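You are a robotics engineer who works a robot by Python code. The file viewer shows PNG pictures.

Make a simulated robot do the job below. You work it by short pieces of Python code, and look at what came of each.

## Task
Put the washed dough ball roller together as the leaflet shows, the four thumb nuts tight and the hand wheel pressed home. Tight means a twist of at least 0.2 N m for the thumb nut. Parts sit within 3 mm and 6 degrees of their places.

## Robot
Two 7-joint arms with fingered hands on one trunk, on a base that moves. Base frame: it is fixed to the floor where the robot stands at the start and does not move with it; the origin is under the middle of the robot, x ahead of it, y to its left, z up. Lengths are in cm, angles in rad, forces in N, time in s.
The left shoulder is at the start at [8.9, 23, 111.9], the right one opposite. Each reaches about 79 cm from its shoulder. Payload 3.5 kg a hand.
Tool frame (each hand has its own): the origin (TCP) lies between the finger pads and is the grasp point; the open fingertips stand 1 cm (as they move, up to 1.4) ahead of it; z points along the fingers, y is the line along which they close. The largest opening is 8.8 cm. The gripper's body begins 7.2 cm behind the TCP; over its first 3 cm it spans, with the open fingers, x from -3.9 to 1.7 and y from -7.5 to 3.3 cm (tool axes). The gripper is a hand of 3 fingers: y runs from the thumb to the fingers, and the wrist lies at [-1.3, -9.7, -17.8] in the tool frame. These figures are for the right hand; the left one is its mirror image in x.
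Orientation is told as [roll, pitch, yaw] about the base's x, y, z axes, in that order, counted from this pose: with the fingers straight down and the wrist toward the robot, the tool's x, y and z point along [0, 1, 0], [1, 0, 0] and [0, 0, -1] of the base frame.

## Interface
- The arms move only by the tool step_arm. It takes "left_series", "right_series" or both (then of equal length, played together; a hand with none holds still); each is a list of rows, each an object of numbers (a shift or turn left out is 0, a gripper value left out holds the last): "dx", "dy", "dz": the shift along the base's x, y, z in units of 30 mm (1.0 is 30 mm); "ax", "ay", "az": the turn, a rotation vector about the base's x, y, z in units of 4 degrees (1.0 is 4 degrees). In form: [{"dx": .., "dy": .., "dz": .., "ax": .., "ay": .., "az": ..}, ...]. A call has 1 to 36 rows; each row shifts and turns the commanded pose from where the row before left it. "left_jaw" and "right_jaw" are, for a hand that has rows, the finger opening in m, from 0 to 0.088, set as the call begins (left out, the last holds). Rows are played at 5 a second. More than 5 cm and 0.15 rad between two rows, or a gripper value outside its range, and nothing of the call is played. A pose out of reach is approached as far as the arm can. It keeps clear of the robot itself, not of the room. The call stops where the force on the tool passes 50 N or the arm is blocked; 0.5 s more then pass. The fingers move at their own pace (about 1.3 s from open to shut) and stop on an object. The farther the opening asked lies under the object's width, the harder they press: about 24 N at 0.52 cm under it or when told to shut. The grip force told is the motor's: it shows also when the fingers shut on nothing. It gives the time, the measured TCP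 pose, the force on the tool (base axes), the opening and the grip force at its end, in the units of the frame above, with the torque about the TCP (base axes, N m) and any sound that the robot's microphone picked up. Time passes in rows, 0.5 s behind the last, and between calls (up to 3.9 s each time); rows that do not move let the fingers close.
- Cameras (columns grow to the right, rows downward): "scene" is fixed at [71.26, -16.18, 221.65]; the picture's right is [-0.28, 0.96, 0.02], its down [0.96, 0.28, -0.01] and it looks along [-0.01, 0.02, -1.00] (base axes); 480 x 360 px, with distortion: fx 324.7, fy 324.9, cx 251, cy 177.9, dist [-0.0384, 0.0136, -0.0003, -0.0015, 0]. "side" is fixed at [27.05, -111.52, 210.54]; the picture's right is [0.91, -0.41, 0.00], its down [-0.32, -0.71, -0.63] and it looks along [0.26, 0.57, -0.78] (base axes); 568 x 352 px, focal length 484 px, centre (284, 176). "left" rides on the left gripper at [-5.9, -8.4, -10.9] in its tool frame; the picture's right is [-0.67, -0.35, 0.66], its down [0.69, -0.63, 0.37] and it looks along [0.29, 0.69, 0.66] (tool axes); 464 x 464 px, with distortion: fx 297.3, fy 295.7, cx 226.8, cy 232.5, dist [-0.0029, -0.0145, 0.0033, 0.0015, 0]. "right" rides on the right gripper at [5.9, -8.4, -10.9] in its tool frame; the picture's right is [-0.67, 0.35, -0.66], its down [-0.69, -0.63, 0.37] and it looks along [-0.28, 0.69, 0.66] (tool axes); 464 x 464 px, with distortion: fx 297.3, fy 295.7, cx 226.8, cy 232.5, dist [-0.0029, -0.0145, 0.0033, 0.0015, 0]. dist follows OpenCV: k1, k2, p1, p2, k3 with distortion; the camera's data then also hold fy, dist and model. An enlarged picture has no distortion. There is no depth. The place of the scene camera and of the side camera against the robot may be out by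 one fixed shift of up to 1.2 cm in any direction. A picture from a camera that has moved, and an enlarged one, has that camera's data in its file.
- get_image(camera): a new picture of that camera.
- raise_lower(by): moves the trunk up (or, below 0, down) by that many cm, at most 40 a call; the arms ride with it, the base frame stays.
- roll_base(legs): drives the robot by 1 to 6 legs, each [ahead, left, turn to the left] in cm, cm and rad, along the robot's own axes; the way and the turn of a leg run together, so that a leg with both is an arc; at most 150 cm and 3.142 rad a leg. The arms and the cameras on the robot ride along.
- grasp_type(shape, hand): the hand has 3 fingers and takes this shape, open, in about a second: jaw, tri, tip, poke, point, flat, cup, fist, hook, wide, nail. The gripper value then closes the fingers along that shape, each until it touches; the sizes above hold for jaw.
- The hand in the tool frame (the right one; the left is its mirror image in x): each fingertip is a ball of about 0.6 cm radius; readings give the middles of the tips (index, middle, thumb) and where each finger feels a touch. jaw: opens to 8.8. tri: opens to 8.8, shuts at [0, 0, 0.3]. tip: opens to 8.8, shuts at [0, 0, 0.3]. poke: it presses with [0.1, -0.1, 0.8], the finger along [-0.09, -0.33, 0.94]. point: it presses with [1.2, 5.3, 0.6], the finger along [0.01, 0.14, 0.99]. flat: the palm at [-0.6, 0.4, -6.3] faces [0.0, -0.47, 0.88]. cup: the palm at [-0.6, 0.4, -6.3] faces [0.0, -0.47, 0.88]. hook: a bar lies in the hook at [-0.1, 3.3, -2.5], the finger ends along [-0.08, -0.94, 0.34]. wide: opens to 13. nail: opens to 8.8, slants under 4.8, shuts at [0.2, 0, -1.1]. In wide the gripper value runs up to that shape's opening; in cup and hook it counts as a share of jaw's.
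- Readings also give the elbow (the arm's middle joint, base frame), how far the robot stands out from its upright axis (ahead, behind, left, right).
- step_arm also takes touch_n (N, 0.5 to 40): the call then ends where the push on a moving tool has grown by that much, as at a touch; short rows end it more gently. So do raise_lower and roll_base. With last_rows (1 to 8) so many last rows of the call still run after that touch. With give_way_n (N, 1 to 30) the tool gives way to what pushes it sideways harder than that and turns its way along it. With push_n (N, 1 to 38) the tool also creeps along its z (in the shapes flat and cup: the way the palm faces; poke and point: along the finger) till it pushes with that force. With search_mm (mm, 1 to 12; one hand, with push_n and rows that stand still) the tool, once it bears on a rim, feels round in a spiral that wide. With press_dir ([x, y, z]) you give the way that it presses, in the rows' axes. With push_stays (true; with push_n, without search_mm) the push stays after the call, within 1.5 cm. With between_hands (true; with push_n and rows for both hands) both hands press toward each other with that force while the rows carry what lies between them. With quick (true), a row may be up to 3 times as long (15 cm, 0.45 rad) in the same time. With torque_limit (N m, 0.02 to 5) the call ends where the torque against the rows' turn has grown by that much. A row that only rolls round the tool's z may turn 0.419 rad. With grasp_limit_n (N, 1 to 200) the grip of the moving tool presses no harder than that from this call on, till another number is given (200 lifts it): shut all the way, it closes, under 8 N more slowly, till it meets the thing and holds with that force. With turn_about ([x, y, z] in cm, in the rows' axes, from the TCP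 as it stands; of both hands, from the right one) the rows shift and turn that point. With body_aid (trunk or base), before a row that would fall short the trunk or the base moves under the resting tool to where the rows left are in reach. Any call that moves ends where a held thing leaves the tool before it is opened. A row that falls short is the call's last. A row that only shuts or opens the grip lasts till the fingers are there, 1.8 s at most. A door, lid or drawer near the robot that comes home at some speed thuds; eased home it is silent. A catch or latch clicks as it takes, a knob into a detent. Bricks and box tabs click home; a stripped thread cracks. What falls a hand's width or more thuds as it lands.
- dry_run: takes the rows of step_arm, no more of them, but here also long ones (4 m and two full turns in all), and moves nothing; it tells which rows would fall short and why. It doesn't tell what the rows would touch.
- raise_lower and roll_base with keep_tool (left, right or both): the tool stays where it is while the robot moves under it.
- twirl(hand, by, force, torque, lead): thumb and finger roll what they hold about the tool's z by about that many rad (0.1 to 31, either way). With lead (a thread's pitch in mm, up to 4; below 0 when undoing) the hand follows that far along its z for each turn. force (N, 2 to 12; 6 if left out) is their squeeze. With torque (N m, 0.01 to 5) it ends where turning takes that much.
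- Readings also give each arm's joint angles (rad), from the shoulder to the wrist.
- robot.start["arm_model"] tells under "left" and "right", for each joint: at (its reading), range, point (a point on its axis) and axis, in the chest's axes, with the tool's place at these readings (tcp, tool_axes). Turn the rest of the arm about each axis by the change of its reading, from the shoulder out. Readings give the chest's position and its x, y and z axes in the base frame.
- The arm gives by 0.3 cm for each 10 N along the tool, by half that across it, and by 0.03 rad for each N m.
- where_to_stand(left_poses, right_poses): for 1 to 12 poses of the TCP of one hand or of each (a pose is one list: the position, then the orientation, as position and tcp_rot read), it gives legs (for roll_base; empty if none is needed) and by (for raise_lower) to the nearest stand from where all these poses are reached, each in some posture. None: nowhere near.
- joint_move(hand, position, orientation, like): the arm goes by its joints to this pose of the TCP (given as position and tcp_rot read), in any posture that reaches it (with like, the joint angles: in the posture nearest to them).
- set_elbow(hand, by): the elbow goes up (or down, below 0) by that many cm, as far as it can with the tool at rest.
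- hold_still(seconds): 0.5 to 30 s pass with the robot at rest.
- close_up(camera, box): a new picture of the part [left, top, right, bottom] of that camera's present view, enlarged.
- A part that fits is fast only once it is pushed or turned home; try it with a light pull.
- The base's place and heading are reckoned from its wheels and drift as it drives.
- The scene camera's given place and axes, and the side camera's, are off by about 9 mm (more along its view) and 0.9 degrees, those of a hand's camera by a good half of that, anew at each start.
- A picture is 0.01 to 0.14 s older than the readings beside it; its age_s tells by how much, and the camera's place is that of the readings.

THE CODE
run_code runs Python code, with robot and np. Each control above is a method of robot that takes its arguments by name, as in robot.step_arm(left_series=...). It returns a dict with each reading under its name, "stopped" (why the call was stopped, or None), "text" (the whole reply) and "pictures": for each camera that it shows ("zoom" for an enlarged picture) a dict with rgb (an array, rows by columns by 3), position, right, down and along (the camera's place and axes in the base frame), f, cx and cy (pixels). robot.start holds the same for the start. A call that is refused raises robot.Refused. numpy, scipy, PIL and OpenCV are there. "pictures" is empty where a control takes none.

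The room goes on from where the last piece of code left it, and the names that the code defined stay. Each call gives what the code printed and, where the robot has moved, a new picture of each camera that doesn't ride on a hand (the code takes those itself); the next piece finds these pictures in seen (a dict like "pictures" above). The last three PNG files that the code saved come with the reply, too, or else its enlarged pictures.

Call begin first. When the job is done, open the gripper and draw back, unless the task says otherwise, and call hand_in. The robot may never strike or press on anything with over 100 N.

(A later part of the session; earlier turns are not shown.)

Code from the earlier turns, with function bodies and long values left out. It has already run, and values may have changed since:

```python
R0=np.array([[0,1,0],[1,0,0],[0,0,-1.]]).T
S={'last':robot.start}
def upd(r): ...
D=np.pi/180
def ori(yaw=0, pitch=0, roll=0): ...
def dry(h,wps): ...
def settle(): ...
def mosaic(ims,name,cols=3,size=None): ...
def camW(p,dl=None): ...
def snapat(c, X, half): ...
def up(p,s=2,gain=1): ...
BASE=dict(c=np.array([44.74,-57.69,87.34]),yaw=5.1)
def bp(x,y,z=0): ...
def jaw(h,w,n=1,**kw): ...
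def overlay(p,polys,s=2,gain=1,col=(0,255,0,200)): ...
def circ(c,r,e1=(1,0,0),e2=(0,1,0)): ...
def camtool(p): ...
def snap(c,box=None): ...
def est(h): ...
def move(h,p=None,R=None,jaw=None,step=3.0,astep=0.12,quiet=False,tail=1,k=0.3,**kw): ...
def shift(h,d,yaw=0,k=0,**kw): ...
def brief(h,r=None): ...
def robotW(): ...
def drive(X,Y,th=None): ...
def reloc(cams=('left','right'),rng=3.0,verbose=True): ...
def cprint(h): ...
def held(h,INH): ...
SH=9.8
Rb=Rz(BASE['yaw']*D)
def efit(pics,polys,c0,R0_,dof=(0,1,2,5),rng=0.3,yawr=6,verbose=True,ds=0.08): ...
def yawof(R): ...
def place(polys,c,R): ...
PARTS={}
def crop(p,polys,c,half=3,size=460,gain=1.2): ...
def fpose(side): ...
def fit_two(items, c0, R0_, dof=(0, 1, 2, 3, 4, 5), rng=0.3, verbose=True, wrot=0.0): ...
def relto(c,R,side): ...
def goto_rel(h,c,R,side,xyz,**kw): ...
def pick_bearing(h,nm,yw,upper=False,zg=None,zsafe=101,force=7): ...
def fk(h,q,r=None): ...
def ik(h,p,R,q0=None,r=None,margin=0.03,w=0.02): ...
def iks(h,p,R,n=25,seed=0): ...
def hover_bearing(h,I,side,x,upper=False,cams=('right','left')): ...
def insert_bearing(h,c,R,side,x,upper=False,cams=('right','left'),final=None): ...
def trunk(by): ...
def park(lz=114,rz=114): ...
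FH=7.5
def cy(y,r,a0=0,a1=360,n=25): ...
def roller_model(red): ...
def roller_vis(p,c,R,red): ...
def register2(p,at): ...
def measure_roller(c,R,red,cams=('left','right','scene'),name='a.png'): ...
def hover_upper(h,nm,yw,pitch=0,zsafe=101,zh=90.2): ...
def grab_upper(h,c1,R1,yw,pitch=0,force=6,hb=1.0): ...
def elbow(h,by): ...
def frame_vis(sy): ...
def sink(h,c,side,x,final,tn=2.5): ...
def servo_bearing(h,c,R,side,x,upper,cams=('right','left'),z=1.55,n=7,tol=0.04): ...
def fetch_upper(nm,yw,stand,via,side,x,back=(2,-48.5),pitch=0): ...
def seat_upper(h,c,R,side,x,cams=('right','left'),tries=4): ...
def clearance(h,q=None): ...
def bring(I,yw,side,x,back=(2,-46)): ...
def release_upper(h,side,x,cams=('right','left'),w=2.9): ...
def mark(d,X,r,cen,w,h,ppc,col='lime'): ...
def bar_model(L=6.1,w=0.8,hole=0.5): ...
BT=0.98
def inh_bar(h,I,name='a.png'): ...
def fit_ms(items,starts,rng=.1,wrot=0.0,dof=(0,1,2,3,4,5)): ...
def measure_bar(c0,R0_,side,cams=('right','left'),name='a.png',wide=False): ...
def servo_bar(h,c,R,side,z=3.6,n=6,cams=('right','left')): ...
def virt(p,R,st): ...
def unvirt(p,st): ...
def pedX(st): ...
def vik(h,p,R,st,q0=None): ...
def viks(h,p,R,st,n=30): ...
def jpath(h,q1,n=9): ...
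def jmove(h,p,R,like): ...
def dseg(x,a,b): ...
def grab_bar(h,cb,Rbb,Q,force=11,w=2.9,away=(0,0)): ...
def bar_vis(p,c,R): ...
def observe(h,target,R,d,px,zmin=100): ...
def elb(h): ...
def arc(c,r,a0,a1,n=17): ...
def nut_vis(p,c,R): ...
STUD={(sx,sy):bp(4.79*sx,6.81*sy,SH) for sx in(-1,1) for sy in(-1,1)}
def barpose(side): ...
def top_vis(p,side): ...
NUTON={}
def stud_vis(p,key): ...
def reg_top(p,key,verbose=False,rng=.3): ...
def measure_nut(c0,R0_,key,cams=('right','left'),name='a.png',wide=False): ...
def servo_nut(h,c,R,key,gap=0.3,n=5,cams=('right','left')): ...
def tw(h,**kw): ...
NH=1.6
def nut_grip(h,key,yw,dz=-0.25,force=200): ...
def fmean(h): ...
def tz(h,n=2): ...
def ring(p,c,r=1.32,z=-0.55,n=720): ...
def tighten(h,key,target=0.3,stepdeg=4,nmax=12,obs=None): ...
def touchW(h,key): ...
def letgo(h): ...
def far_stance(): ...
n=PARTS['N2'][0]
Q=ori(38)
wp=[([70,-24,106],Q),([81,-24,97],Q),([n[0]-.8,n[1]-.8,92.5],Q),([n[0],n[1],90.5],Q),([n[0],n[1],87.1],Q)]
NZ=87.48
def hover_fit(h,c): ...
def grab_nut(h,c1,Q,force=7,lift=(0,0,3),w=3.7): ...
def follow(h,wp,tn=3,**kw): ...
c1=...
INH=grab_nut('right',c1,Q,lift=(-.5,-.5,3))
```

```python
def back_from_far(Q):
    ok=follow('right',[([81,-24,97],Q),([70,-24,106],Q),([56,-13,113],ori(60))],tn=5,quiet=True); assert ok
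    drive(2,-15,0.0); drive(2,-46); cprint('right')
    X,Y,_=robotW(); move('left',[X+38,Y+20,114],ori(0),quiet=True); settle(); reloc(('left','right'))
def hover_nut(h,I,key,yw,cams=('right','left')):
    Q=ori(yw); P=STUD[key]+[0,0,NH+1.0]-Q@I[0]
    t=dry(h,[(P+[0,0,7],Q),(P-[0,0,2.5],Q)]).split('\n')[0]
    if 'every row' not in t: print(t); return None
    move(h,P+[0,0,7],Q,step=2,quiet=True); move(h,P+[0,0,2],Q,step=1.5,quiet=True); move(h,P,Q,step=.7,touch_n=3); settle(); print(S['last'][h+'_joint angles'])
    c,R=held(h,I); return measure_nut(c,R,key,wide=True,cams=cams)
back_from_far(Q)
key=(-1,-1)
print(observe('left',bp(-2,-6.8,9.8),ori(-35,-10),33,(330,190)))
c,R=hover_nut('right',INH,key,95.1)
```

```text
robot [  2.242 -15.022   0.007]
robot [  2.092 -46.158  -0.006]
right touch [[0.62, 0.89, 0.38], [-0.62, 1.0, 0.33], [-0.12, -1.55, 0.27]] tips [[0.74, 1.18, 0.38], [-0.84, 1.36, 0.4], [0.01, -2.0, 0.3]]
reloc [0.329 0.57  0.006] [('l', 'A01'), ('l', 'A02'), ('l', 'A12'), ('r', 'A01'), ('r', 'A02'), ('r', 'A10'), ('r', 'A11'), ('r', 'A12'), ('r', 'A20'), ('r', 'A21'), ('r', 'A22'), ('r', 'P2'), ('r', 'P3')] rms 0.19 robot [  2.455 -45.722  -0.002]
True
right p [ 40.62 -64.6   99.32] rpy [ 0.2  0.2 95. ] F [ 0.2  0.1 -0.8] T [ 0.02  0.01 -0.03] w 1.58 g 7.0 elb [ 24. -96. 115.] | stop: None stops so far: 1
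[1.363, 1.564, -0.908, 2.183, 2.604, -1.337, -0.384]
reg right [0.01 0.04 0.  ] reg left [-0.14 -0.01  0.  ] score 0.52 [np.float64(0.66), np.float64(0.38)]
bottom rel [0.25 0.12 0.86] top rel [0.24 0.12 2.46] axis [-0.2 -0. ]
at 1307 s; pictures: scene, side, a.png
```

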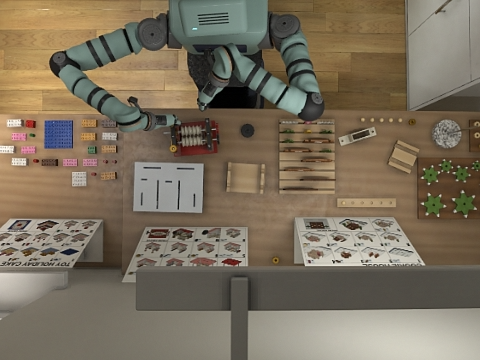

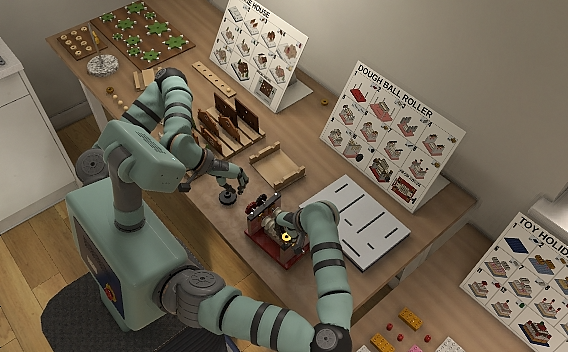

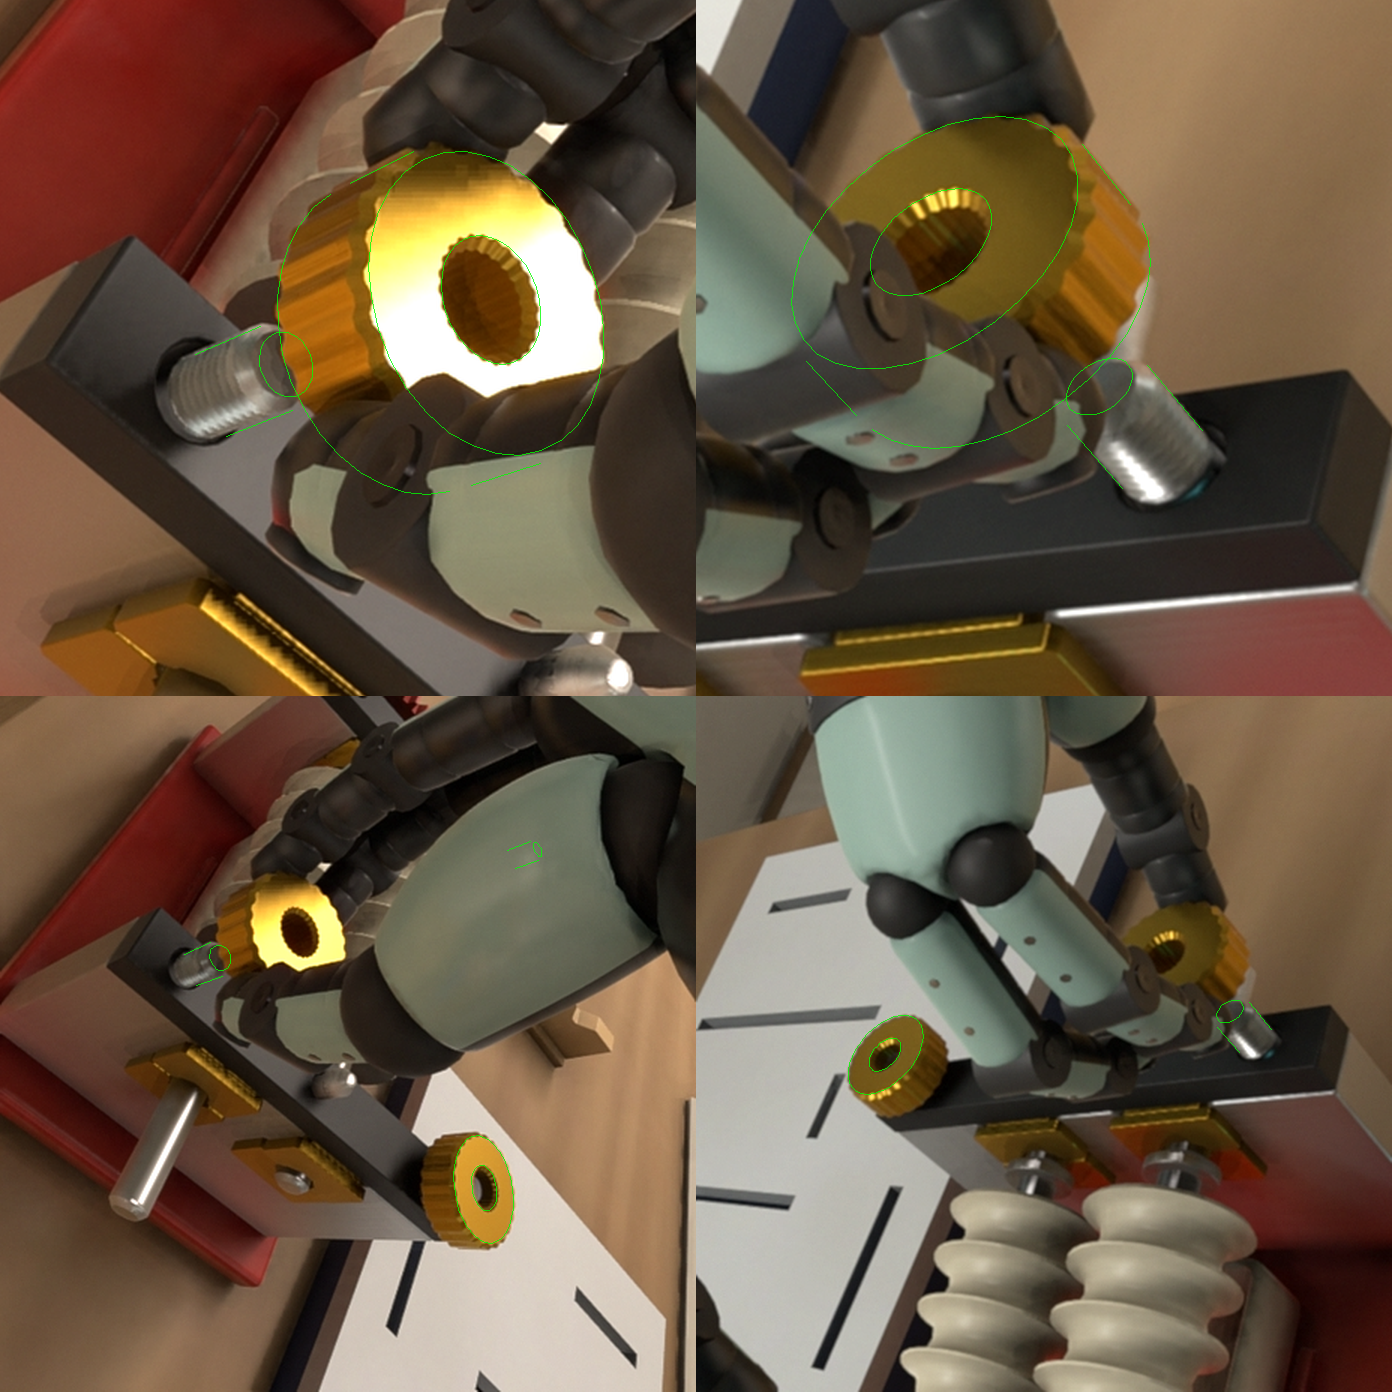

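```python
def put_nut(h,c,R,key,cams=('right','left')):
    c,R,ok=servo_nut(h,c,R,key,gap=0.25,cams=cams)
    if not ok: return c,R,False
    z0=est(h)[0][2]; r=shift(h,[0,0,-1.1],step=.1,touch_n=2.2,tail=0); dz=est(h)[0][2]-z0; print('dz',dz); settle(); cprint(h)
    c,R=measure_nut(c+[0,0,dz],R,key,cams=cams)
    return c,R,c[2]-STUD[key][2]<1.2
c,R,ok=put_nut('right',c,R,key); print(ok)
```

```text
reg right [ 0.08 -0.04  0.  ] reg left [-0.15 -0.01  0.  ] score 0.48 [np.float64(0.67), np.float64(0.3)]
bottom rel [0.01 0.01 0.27] top rel [0.   0.   1.87] axis [-0.4 -0.2]
aligned [-0.01 -0.01 -0.02] 0.5
right p [ 40.46 -64.77  97.82] rpy [ 0.3  0.2 95. ] F [-0.8  0.3 -0.1] T [-0.01 -0.01  0.  ] w 1.54 g 6.7 elb [ 24. -96. 115.] | stop: stopped in row 11 (right hand): the force on the tool changed by as much as was asked stops so far: 1
dz -0.9830587505732638
right touch [[0.55, 0.9, 0.37], [-0.53, 1.0, 0.34], [-0.08, -1.62, 0.33]] tips [[0.78, 1.26, 0.37], [-0.78, 1.42, 0.35], [0.0, -2.06, 0.3]]
reg right [0.09 0.09 0.  ] reg left [-0.13 -0.01  0.  ] score 0.49 [np.float64(0.7), np.float64(0.28)]
bottom rel [-0.11  0.03 -0.73] top rel [-0.14 -0.02  0.87] axis [-1.  -1.9]
True
at 1312 s; pictures: scene, side, a.png
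```

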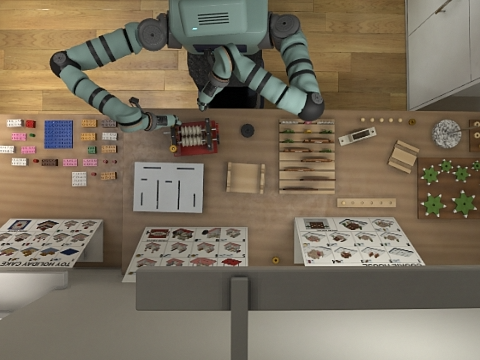

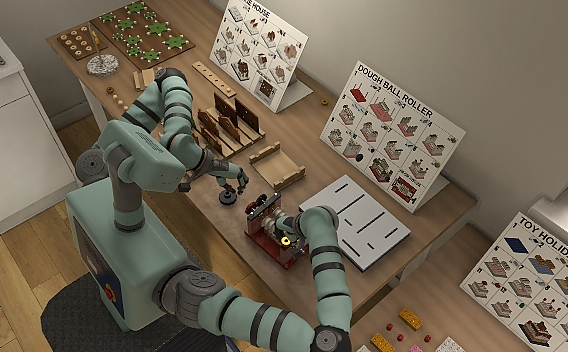

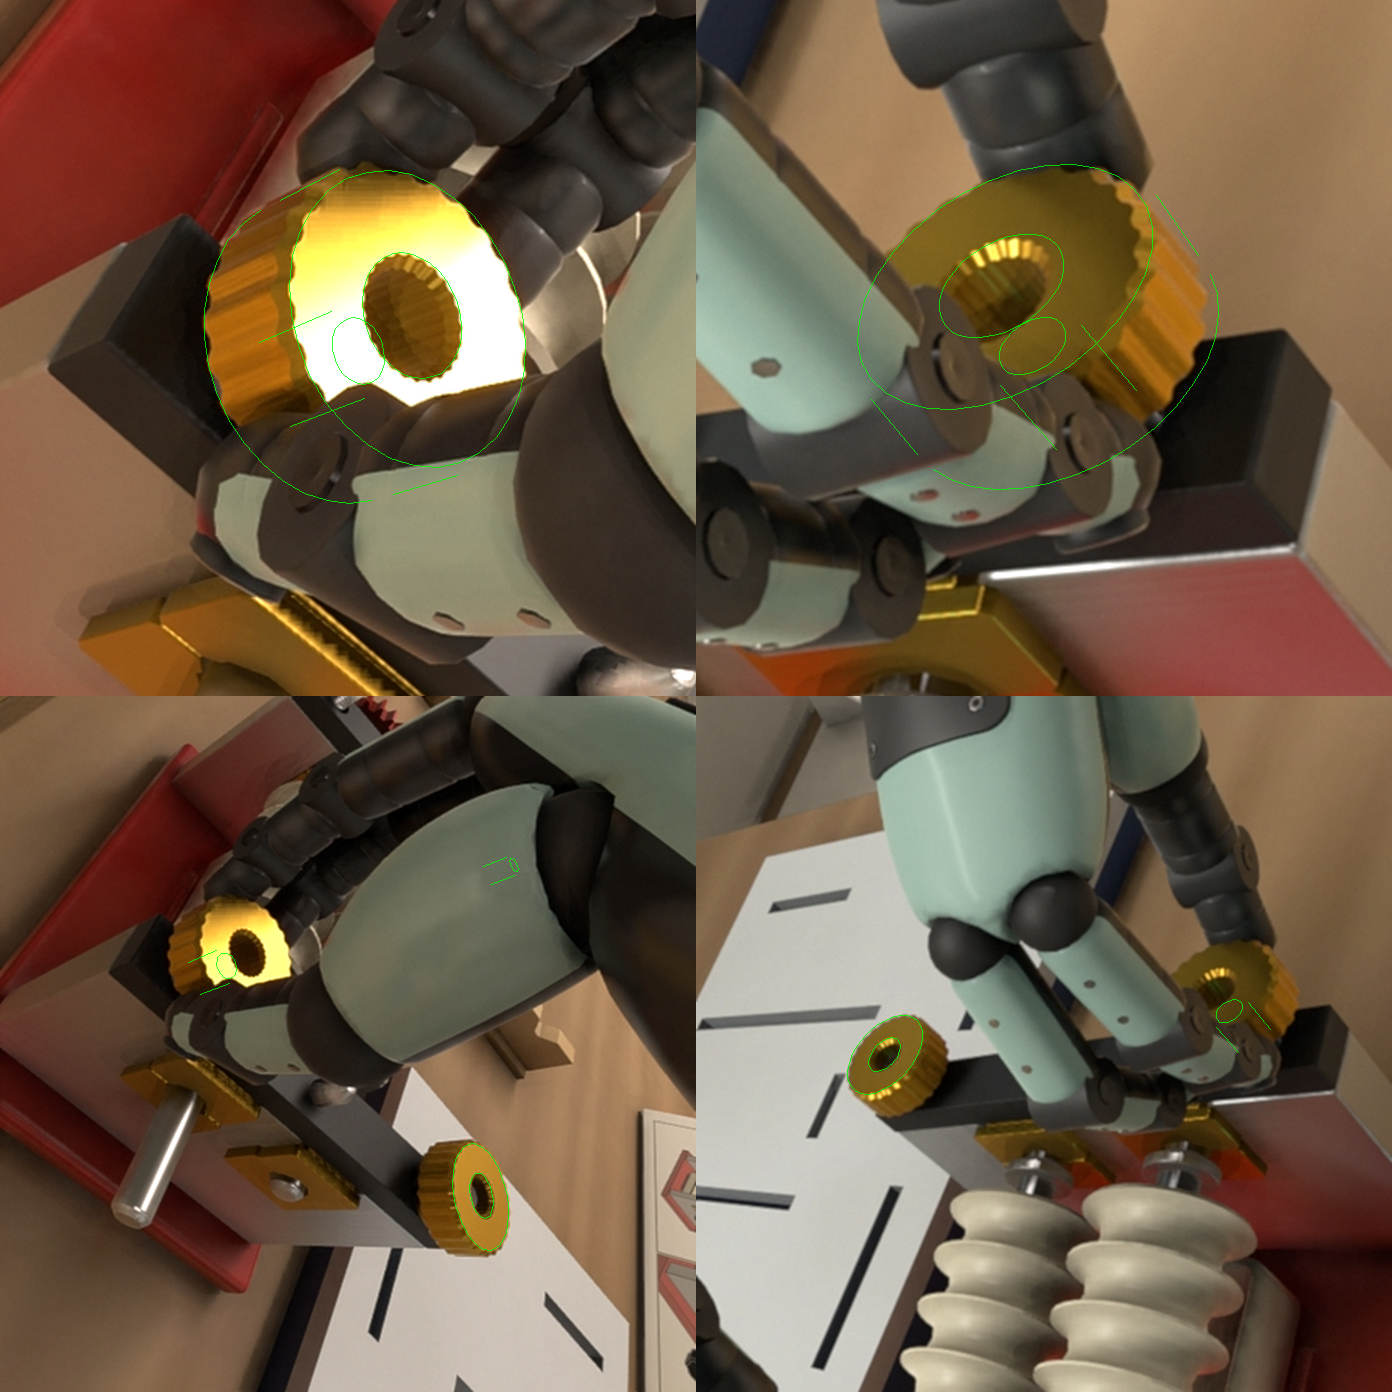

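```python
def spin_nut(h,key,yw,ztop,cams=('right','left')):
    jaw(h,3.8,n=2); shift(h,[0,0,3.5],step=1,quiet=True); upd(robot.grasp_type(shape='tip',hand=h))
    Q=ori(yw); top=np.array([*STUD[key][:2],ztop]); P=top+[0,0,-0.2]
    move(h,P+[0,0,3.2],Q,jaw=3.6,quiet=True); jaw(h,3.6,n=2); settle()
    p=snapat(h,top,3); c1,_=fit_two([(p,nut_vis(p,top,np.eye(3)))],top,np.eye(3),dof=(0,1),rng=.4); P2=P+(c1-top)*.6+(est(h)[0]-camtool(p)[0])*[.3,.3,0]
    r=move(h,P2,Q,step=.5,touch_n=2.5,k=0)
    if r['stopped']: cprint(h); return None
    tot=0
    for i in range(3):
        r=tw(h,by=15 if i==0 else 12,force=5,torque=0.08,lead=1.5); tot+=r['fingers rolled']
        if r['stopped'] or np.linalg.norm(est(h)[0][:2]-STUD[key][:2])>0.6: break
    settle(); cprint(h); print('total',tot)
    return measure_nut(STUD[key]+[0,0,0.35],np.eye(3),key,cams=cams)
c,R=spin_nut('right',key,95.1,c[2])
```

```text
fit shift [-0.13 -0.05  0.  ] rot [0. 0. 0.] score 0.77
right p [ 40.51 -64.99  97.87] rpy [ 0.3  0.2 94.9] F [0.1 1.  0.6] T [0.03 0.   0.  ] w 3.57 g 0.0 elb [ 24. -97. 115.] | stop: None stops so far: 1
stops so far: 1 | fingers rolled: 14.957 | strokes: 21
right p [ 40.58 -65.07  97.5 ] rpy [ 0.2  0.2 94.9] F [-0.   0.5  0. ] T [-0.02 -0.04  0.02] w 2.84 g 0.0 elb [ 24. -96. 114.] | stop: None stops so far: 1 fingers rolled: 14.957 strokes: 21
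stops so far: 1 | fingers rolled: 5.358 | strokes: 8 | stopped: the twist at the wrist rose to the torque asked for
right p [ 40.82 -65.19  97.31] rpy [ 0.1 -0.4 94.7] F [ 0.3  0.2 -0.4] T [ 0.02 -0.04 -0.02] w 4.31 g 0.0 elb [ 24. -96. 114.] | stop: the twist at the wrist rose to the torque asked for stops so far: 1 fingers rolled: 5.358 strokes: 8 stopped: the twist at the wrist rose to the torque asked for
right touch None tips [[0.17, 2.59, 0.47], [-0.73, -0.31, -3.91], [0.02, -2.9, 0.16]]
total 20.315
reg right [ 0.11 -0.05  0.  ] reg left [-0.14 -0.02  0.  ] score 0.69 [np.float64(0.75), np.float64(0.64)]
bottom rel [-0.01  0.03 -1.25] top rel [-0.02  0.01  0.35] axis [-0.2 -0.6]
at 1394 s; pictures: scene, side, a.png
```

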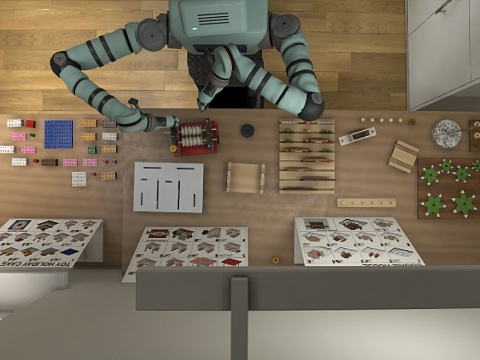

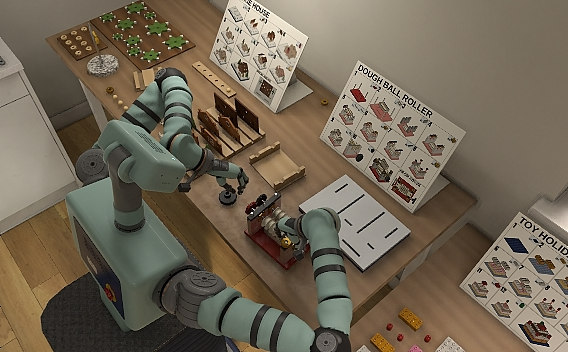

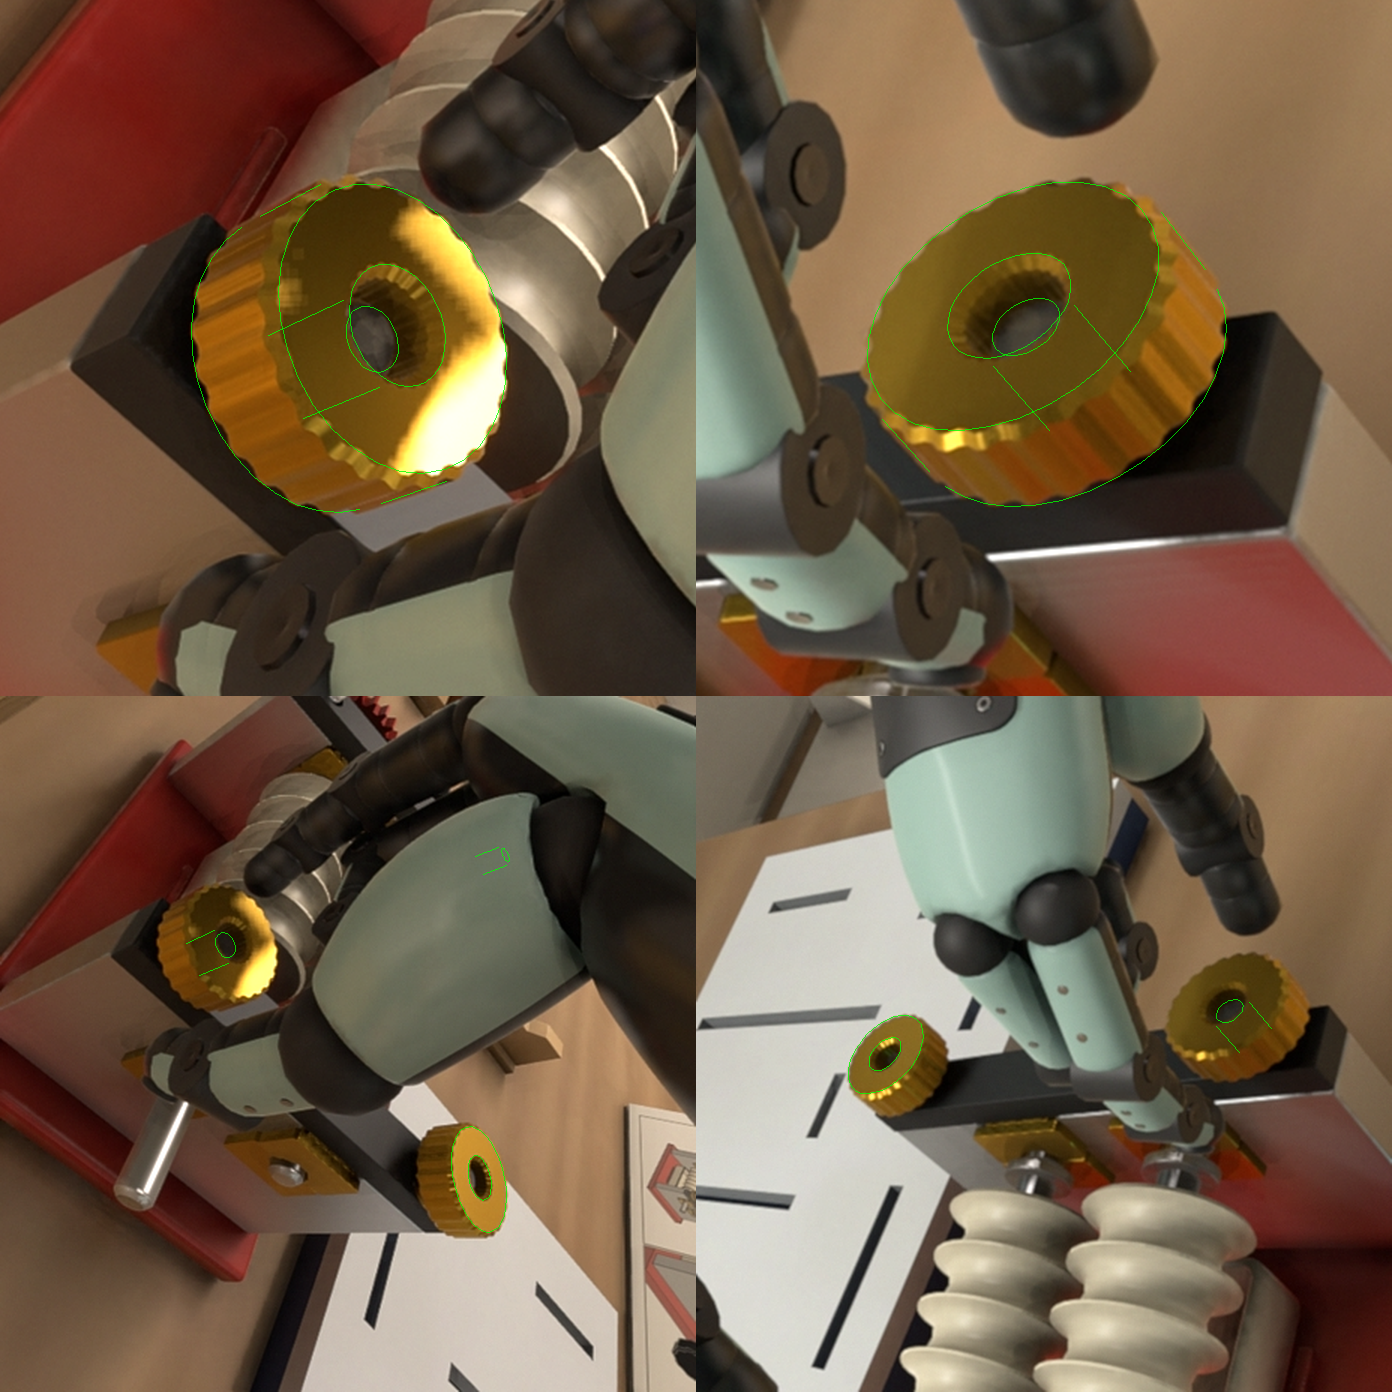

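```python
def finish_nut(h,key,yw,obs,target=0.31,shape=True):
    if shape: shift(h,[0,0,3.5],step=1,quiet=True); upd(robot.grasp_type(shape='tri',hand=h))
    for k in range(4):
        if not nut_grip(h,key,yw,dz=-0.2): return False
        out=tighten(h,key,target=target,nmax=11,obs=obs); touchW(h,key)
        jaw(h,3.8,n=2); shift(h,[0,0,3.5],step=1,quiet=True)
        if out[-1]>=target: NUTON[key]=STUD[key]+[0,0,0.3]; shift(h,[0,0,5],step=2); return True
        if len(out)<11: return False
    return False
print(finish_nut('right',key,103,'left'))
```

```text
fit shift [-0.06  0.1   0.  ] rot [0. 0. 0.] score 0.78
right p [ 40.35 -64.92  97.25] rpy [ -0.1   0.3 103.2] F [-0.3  0.9  0.2] T [ 0.01 -0.01 -0.01] w 1.77 g 16.9 elb [ 25. -96. 113.] | stop: None stops so far: 1
right touch [[0.61, 0.97, 0.43], [-0.6, 1.05, 0.26], [0.05, -1.51, 0.28]] tips [[0.64, 1.35, 0.37], [-0.7, 1.34, 0.23], [0.02, -1.78, 0.17]]
0 yaw 99.0 Tz 0.09 F [-2.1 -0.7 -0. ] g 24.6 tips [[0.8, 1.3], [-0.8, 1.3], [-0.1, -1.8]] []
1 yaw 95.0 Tz 0.153 F [-0.6 -0.8  0.4] g 23.8 tips [[0.8, 1.3], [-0.8, 1.3], [-0.2, -1.9]] []
2 yaw 91.0 Tz 0.107 F [-4.1 -0.1  0.5] g 24.1 tips [[0.8, 1.2], [-0.8, 1.3], [0.3, -1.7]] []
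3 yaw 87.0 Tz 0.063 F [-4.8 -0.3 -0.1] g 24.3 tips [[0.8, 1.2], [-0.8, 1.4], [0.1, -1.6]] []
4 yaw 83.0 Tz 0.063 F [-9.1  1.2  0.2] g 24.2 tips [[0.8, 1.0], [-0.8, 1.3], [-0.1, -1.7]] []
5 yaw 79.0 Tz 0.093 F [-6.9 -0.1  0. ] g 23.8 tips [[0.8, 1.0], [-0.6, 1.4], [0.0, -1.8]] []
6 yaw 75.0 Tz 0.163 F [-5.4  1.1  0.4] g 24.1 tips [[1.0, 1.2], [-0.8, 1.4], [0.1, -1.8]] []
7 yaw 71.0 Tz 0.147 F [-3.8  1.1 -0.2] g 24.0 tips [[0.6, 1.2], [-1.0, 1.3], [0.2, -1.7]] []
8 yaw 67.0 Tz 0.08 F [-0.7 -0.5  1.9] g 23.9 tips [[0.8, 1.1], [-0.8, 1.4], [0.0, -1.6]] []
9 yaw 63.0 Tz 0.07 F [-3.3  1.5  0.9] g 24.0 tips [[0.8, 1.2], [-0.4, 1.4], [-0.1, -1.8]] []
10 yaw 59.9 Tz 0.19 F [-3.   1.9  0.1] g 23.6 tips [[0.8, 1.2], [-0.4, 1.5], [-0.0, -1.8]] []
touch r 1.34 z rel -0.03; touch r 1.26 z rel -0.11; touch r 1.41 z rel -0.05; 
fit shift [-0.11  0.02  0.  ] rot [0. 0. 0.] score 0.82
right p [ 40.36 -65.02  97.23] rpy [  0.    0.1 103.1] F [-0.1  1.  -0.1] T [ 0.03 -0.02  0.  ] w 1.72 g 21.6 elb [ 25. -96. 114.] | stop: None stops so far: 1
right touch [[0.58, 0.99, 0.35], [-0.6, 1.13, 0.27], [0.03, -1.29, 0.2]] tips [[0.82, 1.43, 0.29], [-0.79, 1.44, 0.29], [0.01, -1.68, 0.17]]
0 yaw 99.0 Tz 0.027 F [ 0.2 -1.4 -0.2] g 24.7 tips [[0.9, 1.2], [-0.8, 1.4], [-0.1, -1.7]] []
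1 yaw 95.0 Tz 0.113 F [-3.4 -0.8  0.1] g 24.1 tips [[0.6, 1.2], [-0.8, 1.4], [-0.2, -1.6]] []
2 yaw 91.0 Tz 0.22 F [-4.7 -0.6  0.5] g 24.4 tips [[0.6, 1.2], [-0.8, 1.4], [-0.2, -1.6]] []
3 yaw 87.0 Tz 0.26 F [-3.6 -1.1  0.1] g 23.7 tips [[0.6, 1.2], [-0.8, 1.4], [-0.1, -1.8]] []
4 yaw 83.0 Tz 0.277 F [-3.4 -0.1  0.2] g 23.7 tips [[0.6, 1.2], [-0.8, 1.4], [-0.1, -1.8]] []
5 yaw 79.0 Tz 0.267 F [-3.7 -0.5 -0.2] g 23.7 tips [[0.6, 1.4], [-0.8, 1.4], [-0.0, -1.7]] []
6 yaw 75.9 Tz 0.29 F [-2.9 -0.2 -0. ] g 23.8 tips [[0.6, 1.4], [-0.8, 1.4], [-0.0, -1.7]] []
7 yaw 71.9 Tz 0.21 F [ 0.7 -0.3  1.5] g 24.5 tips [[0.6, 1.4], [-0.8, 1.3], [-0.1, -1.7]] []
8 yaw 67.9 Tz 0.25 F [ 0.7 -0.7  1.6] g 23.8 tips [[0.6, 1.4], [-0.8, 1.3], [-0.1, -1.7]] []
9 yaw 63.9 Tz 0.24 F [ 1.8 -1.8  0.1] g 23.4 tips [[0.7, 1.4], [-0.6, 1.4], [-0.1, -1.8]] []
10 yaw 59.9 Tz 0.313 F [ 3.2 -4.2  1.7] g 23.5 tips [[0.7, 1.3], [-0.7, 1.3], [-0.1, -1.8]] []
touch r 1.13 z rel -0.09; touch r 0.87 z rel -0.12; touch r 1.69 z rel -0.06; 
right p [ 40.37 -65.03 105.9 ] rpy [-0.2  0.2 59.4] F [-0.2 -0.3  0.1] T [-0.02 -0.    0.04] w 3.83 g 0.0 elb [ 20. -97. 119.] | stop: None stops so far: 1
True
at 1456 s; pictures: scene, side, a.png
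```

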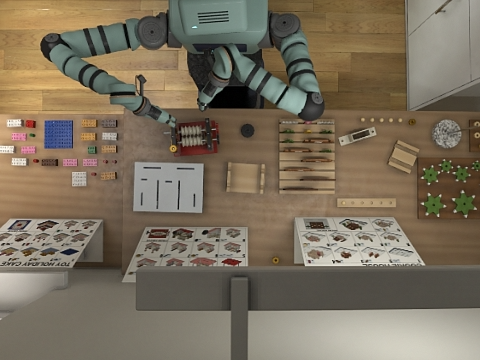

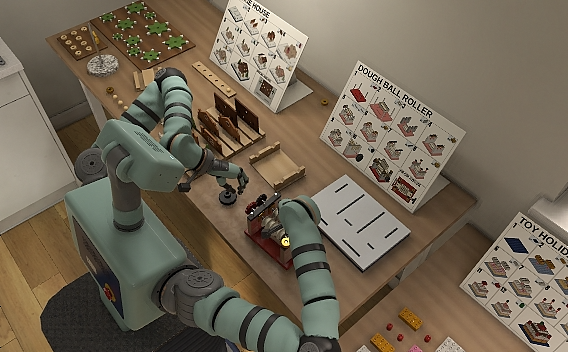

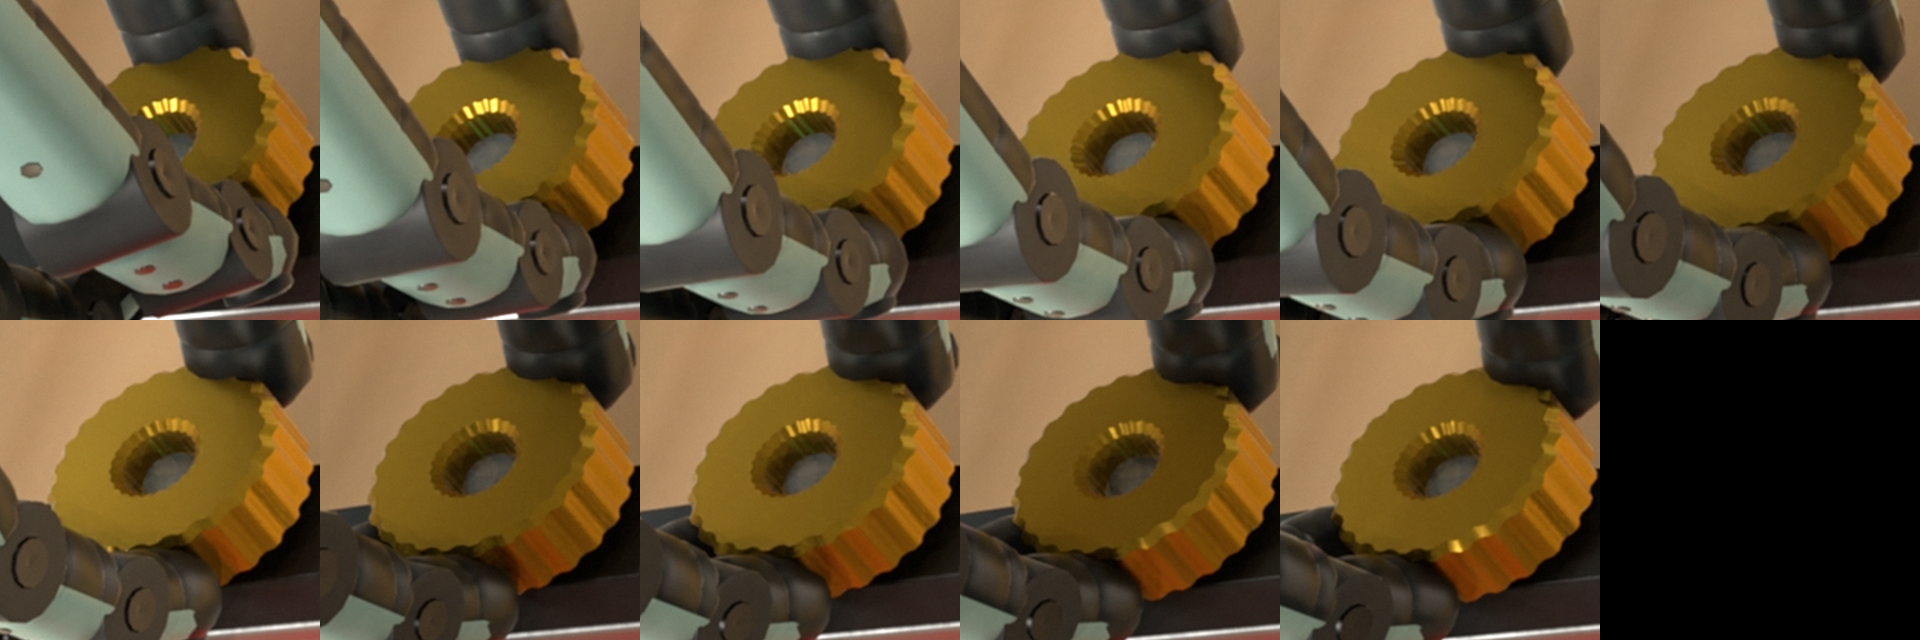

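```python
def knurl(p,key,span=(-50,50),N=None):
    c=STUD[key]+[0,0,0.3]; c1,_=fit_two([(p,nut_vis(p,c,np.eye(3)))],c,np.eye(3),dof=(0,1),rng=.2,verbose=False) if 'kc' not in S else (S['kc'],0)
    v=camW(p)[0]-c1; az=np.degrees(np.arctan2(v[1],v[0])); a=np.arange(720)/2
    g=np.mean([ring(p,c1,1.33,z) for z in(-.3,-.45,-.6,-.75)],0); d=(a-az+180)%360-180; m=(d>span[0])&(d<span[1])
    from scipy.ndimage import gaussian_filter1d as gf
    g=np.log(g+10); g=g-gf(g,20,mode='wrap'); w=np.zeros(720); w[m]=np.sin(np.pi*(d[m]-span[0])/(span[1]-span[0]))
    if N is None: print([(n,round(abs((g*w*np.exp(-1j*n*a*D)).sum()),2)) for n in range(18,32)]); return c1
    z=(g*w*np.exp(-1j*N*a*D)).sum(); return -np.angle(z)/N/D,abs(z)
S.pop('kc',None); p=snapat('left',STUD[key],2.5); S['kc']=knurl(p,key,(-70,70)); print(knurl(p,key,N=24),knurl(p,key,(10,70),N=24))
up(p,1.5,1.3).save('a.png')
```

```text
[(18, np.float64(5.72)), (19, np.float64(6.7)), (20, np.float64(7.4)), (21, np.float64(7.27)), (22, np.float64(5.95)), (23, np.float64(3.63)), (24, np.float64(1.69)), (25, np.float64(2.79)), (26, np.float64(4.06)), (27, np.float64(4.39)), (28, np.float64(4.07)), (29, np.float64(3.53)), (30, np.float64(2.99)), (31, np.float64(2.4))]
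(np.float64(1.7821219276825162), np.float64(1.4845546375411378)) (np.float64(3.498859663349142), np.float64(3.638451564149589))
at 1456 s; pictures: a.png
```

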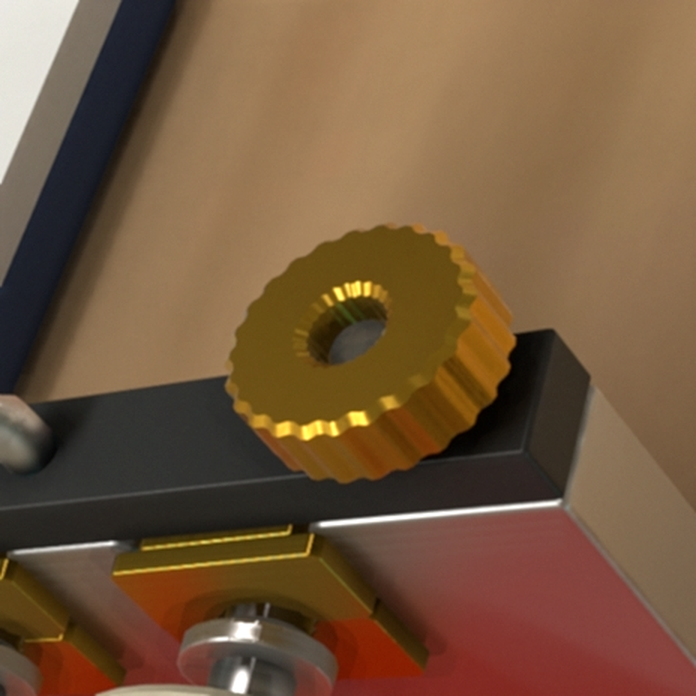

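```python
from scipy.ndimage import gaussian_filter1d as gf
def knurl2(p,c1,spans,N=24):
    v=camW(p)[0]-c1; az=np.degrees(np.arctan2(v[1],v[0])); a=np.arange(720)/2
    g=np.mean([ring(p,c1,r,-0.06) for r in(1.24,1.28,1.32,1.36,1.4)],0); d=(a-az)%360; g=np.log(g+10); g=g-gf(g,20,mode='wrap'); out=[]
    for s in spans:
        m=(d>s[0])&(d<s[1]); w=np.zeros(720); w[m]=np.sin(np.pi*(d[m]-s[0])/(s[1]-s[0])); z=(g*w*np.exp(-1j*N*a*D)).sum(); out.append((round(-np.angle(z)/N/D,1),round(abs(z),1)))
    return out
print([(N,knurl2(p,S['kc'],[(120,270)],N)[0][1]) for N in range(20,28)])
def tighten(h,key,target=0.3,stepdeg=4,nmax=12,obs=None,spans=((130,180),(210,260))):
    out=[]; ims=[]
    if obs: print('start',knurl2(snapat(obs,STUD[key],2.5),S['kc'],spans))
    for i in range(nmax):
        r=shift(h,[0,0,0],yaw=-stepdeg,astep=0.035,quiet=True,tail=0)
        t0=r[h+'_ft_torque'][2]; t=(t0+2*tz(h,2))/3; F=fmean(h); out.append(t); k=''
        if obs: p=snapat(obs,STUD[key],2.5); ims.append(crop(p,[],STUD[key],1.9,320,1.5)); k=np.array(knurl2(p,S['kc'],spans)).tolist()
        print(i,'yaw',round(yawof(est(h)[1]@R0.T),1),'Tz',t0,round(t,3),'F',np.round(F,1),k)
        if t>=target or np.linalg.norm(F)>12 or r['stopped']: break
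    if obs: mosaic(ims,'a.png',6)
    return out
print(finish_nut('right',key,103,'left',target=0.34,shape=False))
```

```text
[(20, np.float64(0.9)), (21, np.float64(0.8)), (22, np.float64(1.1)), (23, np.float64(3.7)), (24, np.float64(6.1)), (25, np.float64(6.7)), (26, np.float64(5.2)), (27, np.float64(2.4))]
fit shift [-0.03  0.11  0.  ] rot [0. 0. 0.] score 0.8
right p [ 40.66 -64.9   97.07] rpy [ -0.2   0.4 102.2] F [ 1.8  0.7 -0.1] T [ 0.02  0.   -0.06] w 1.44 g 24.2 elb [ 25. -96. 113.] | stop: None stops so far: 1
right touch [[0.68, 1.25, 0.47], [-0.53, 1.01, 0.24], [-0.06, -1.3, 0.18]] tips [[0.75, 1.49, 0.35], [-0.74, 1.19, 0.28], [-0.04, -1.58, 0.12]]
start [(np.float64(-0.7), np.float64(1.5)), (np.float64(-7.3), np.float64(0.2))]
0 yaw 98.2 Tz 0.01 0.057 F [ 3.6  0.9 -0.2] [[-1.8, 1.5], [7.1, 0.2]]
1 yaw 94.2 Tz 0.09 0.117 F [4.3 0.3 0.5] [[-5.6, 2.8], [-0.9, 1.4]]
2 yaw 90.2 Tz 0.27 0.257 F [ 3.9 -0.2 -0. ] [[-7.1, 3.2], [-0.1, 0.9]]
3 yaw 87.2 Tz 0.31 0.29 F [ 5.4 -0.  -0.9] [[4.9, 3.9], [-6.3, 0.5]]
4 yaw 83.2 Tz 0.35 0.33 F [ 5.8 -0.2 -1.7] [[-0.4, 4.3], [2.2, 2.0]]
5 yaw 79.2 Tz 0.36 0.287 F [11.  -3.8 -0.2] [[-4.8, 3.2], [0.4, 2.6]]
6 yaw 74.3 Tz 0.25 0.037 F [ 7.6 -8.6  0.3] [[-1.6, 2.9], [-7.3, 1.4]]
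7 yaw 70.4 Tz -0.01 -0.053 F [15.5  3.3  0.5] [[2.7, 2.3], [6.8, 4.0]]
touch r 0.44 z rel -0.34; 
False
at 1479 s; pictures: scene, side, a.png
```

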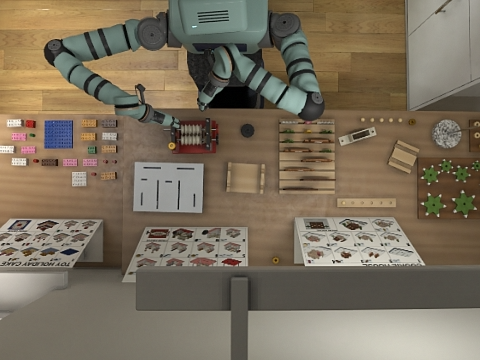

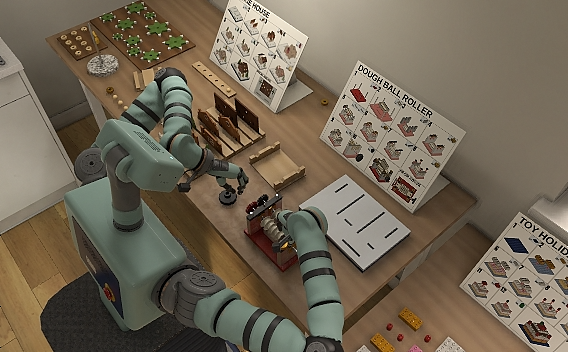

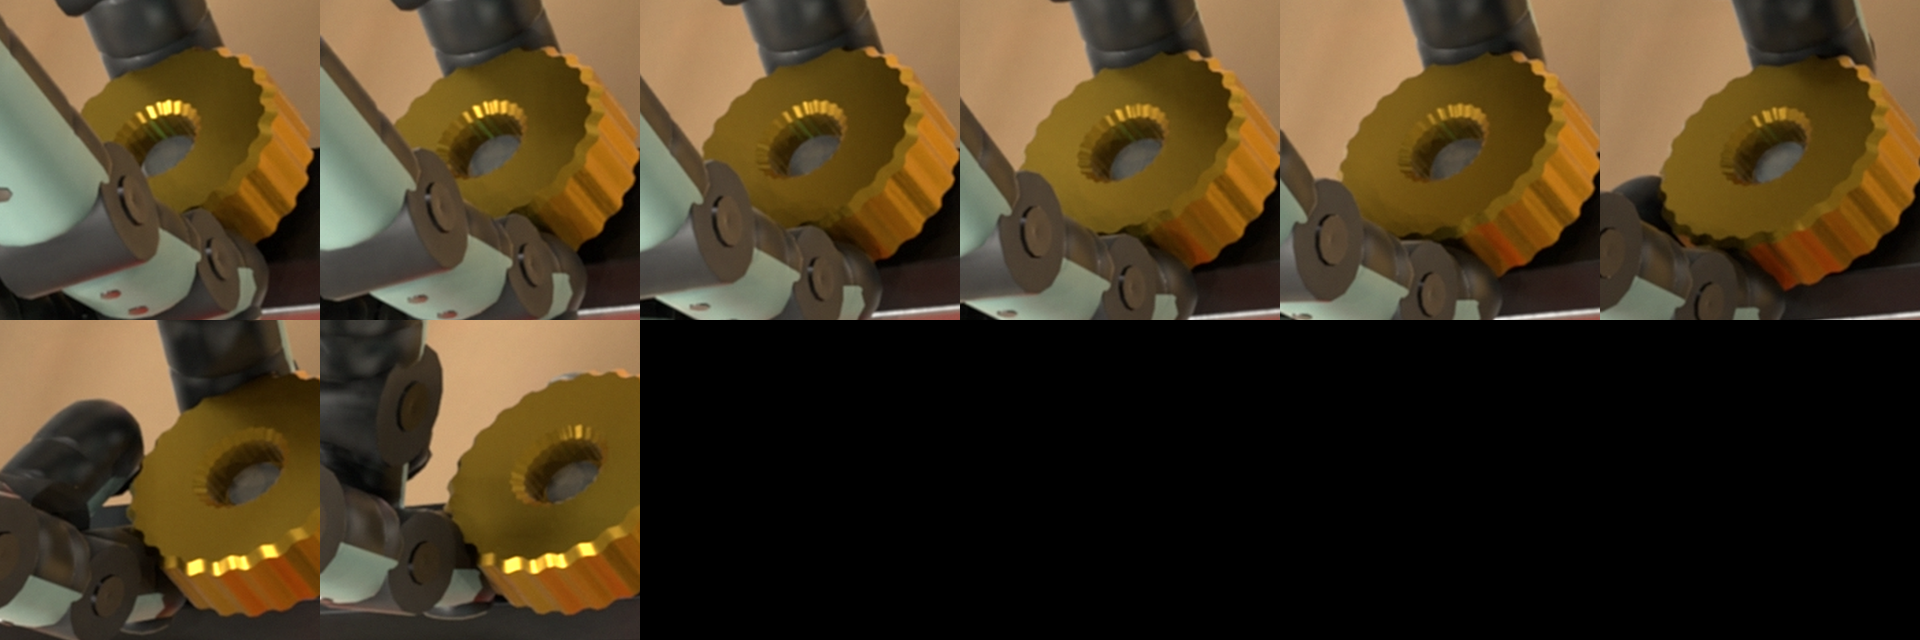

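```python
shift('right',[0,0,7],step=2); move('right',[42,-76,112],ori(40),quiet=True); move('left',[41,-30,113],ori(-20),quiet=True); settle()
NUTON[(-1,-1)]=STUD[(-1,-1)]+[0,0,.3]
print(BASE)
ps=snapat('scene',bp(0,0,8),10); pd=snapat('side',bp(0,0,5),9)
def mach_model():
    M=[]
    for k in STUD:
        x,y=4.79*k[0],6.81*k[1]
        M+= [circ((x,y,SH+.3),r) for r in(1.27,.53)] if k in NUTON else [circ((x,y,SH),.29)]*3
    for s in(-1,1): M+=[[(a,6.81*s+w,FH+BT) for a in(-3.3,3.3)] for w in(-.8,.8)]
    return M
c0,R0b=efit([ps,pd],mach_model(),BASE['c']+[-.6,-.3,0],Rb,dof=(0,1,5),rng=1.0,yawr=8)
mosaic([overlay(ps,place(mach_model(),c0,R0b),2,1.3),overlay(pd,place(mach_model(),c0,R0b),1.7,1.3)],'a.png')
```

```text
right p [ 40.56 -65.06 107.63] rpy [ 0.   0.2 70.5] F [ 0.1  0.7 -0.1] T [-0.03  0.01  0.  ] w 3.83 g 0.0 elb [ 21. -97. 118.] | stop: None stops so far: 1
{'c': array([ 44.8 , -57.79,  87.31]), 'yaw': 5.1}
efit [ 44.23 -57.98  87.31] yaw 0.9 shift [0.03 0.11 0.  ] rot [ 0.   0.  -4.2] score 0.66
at 1485 s; pictures: scene, side, a.png
```

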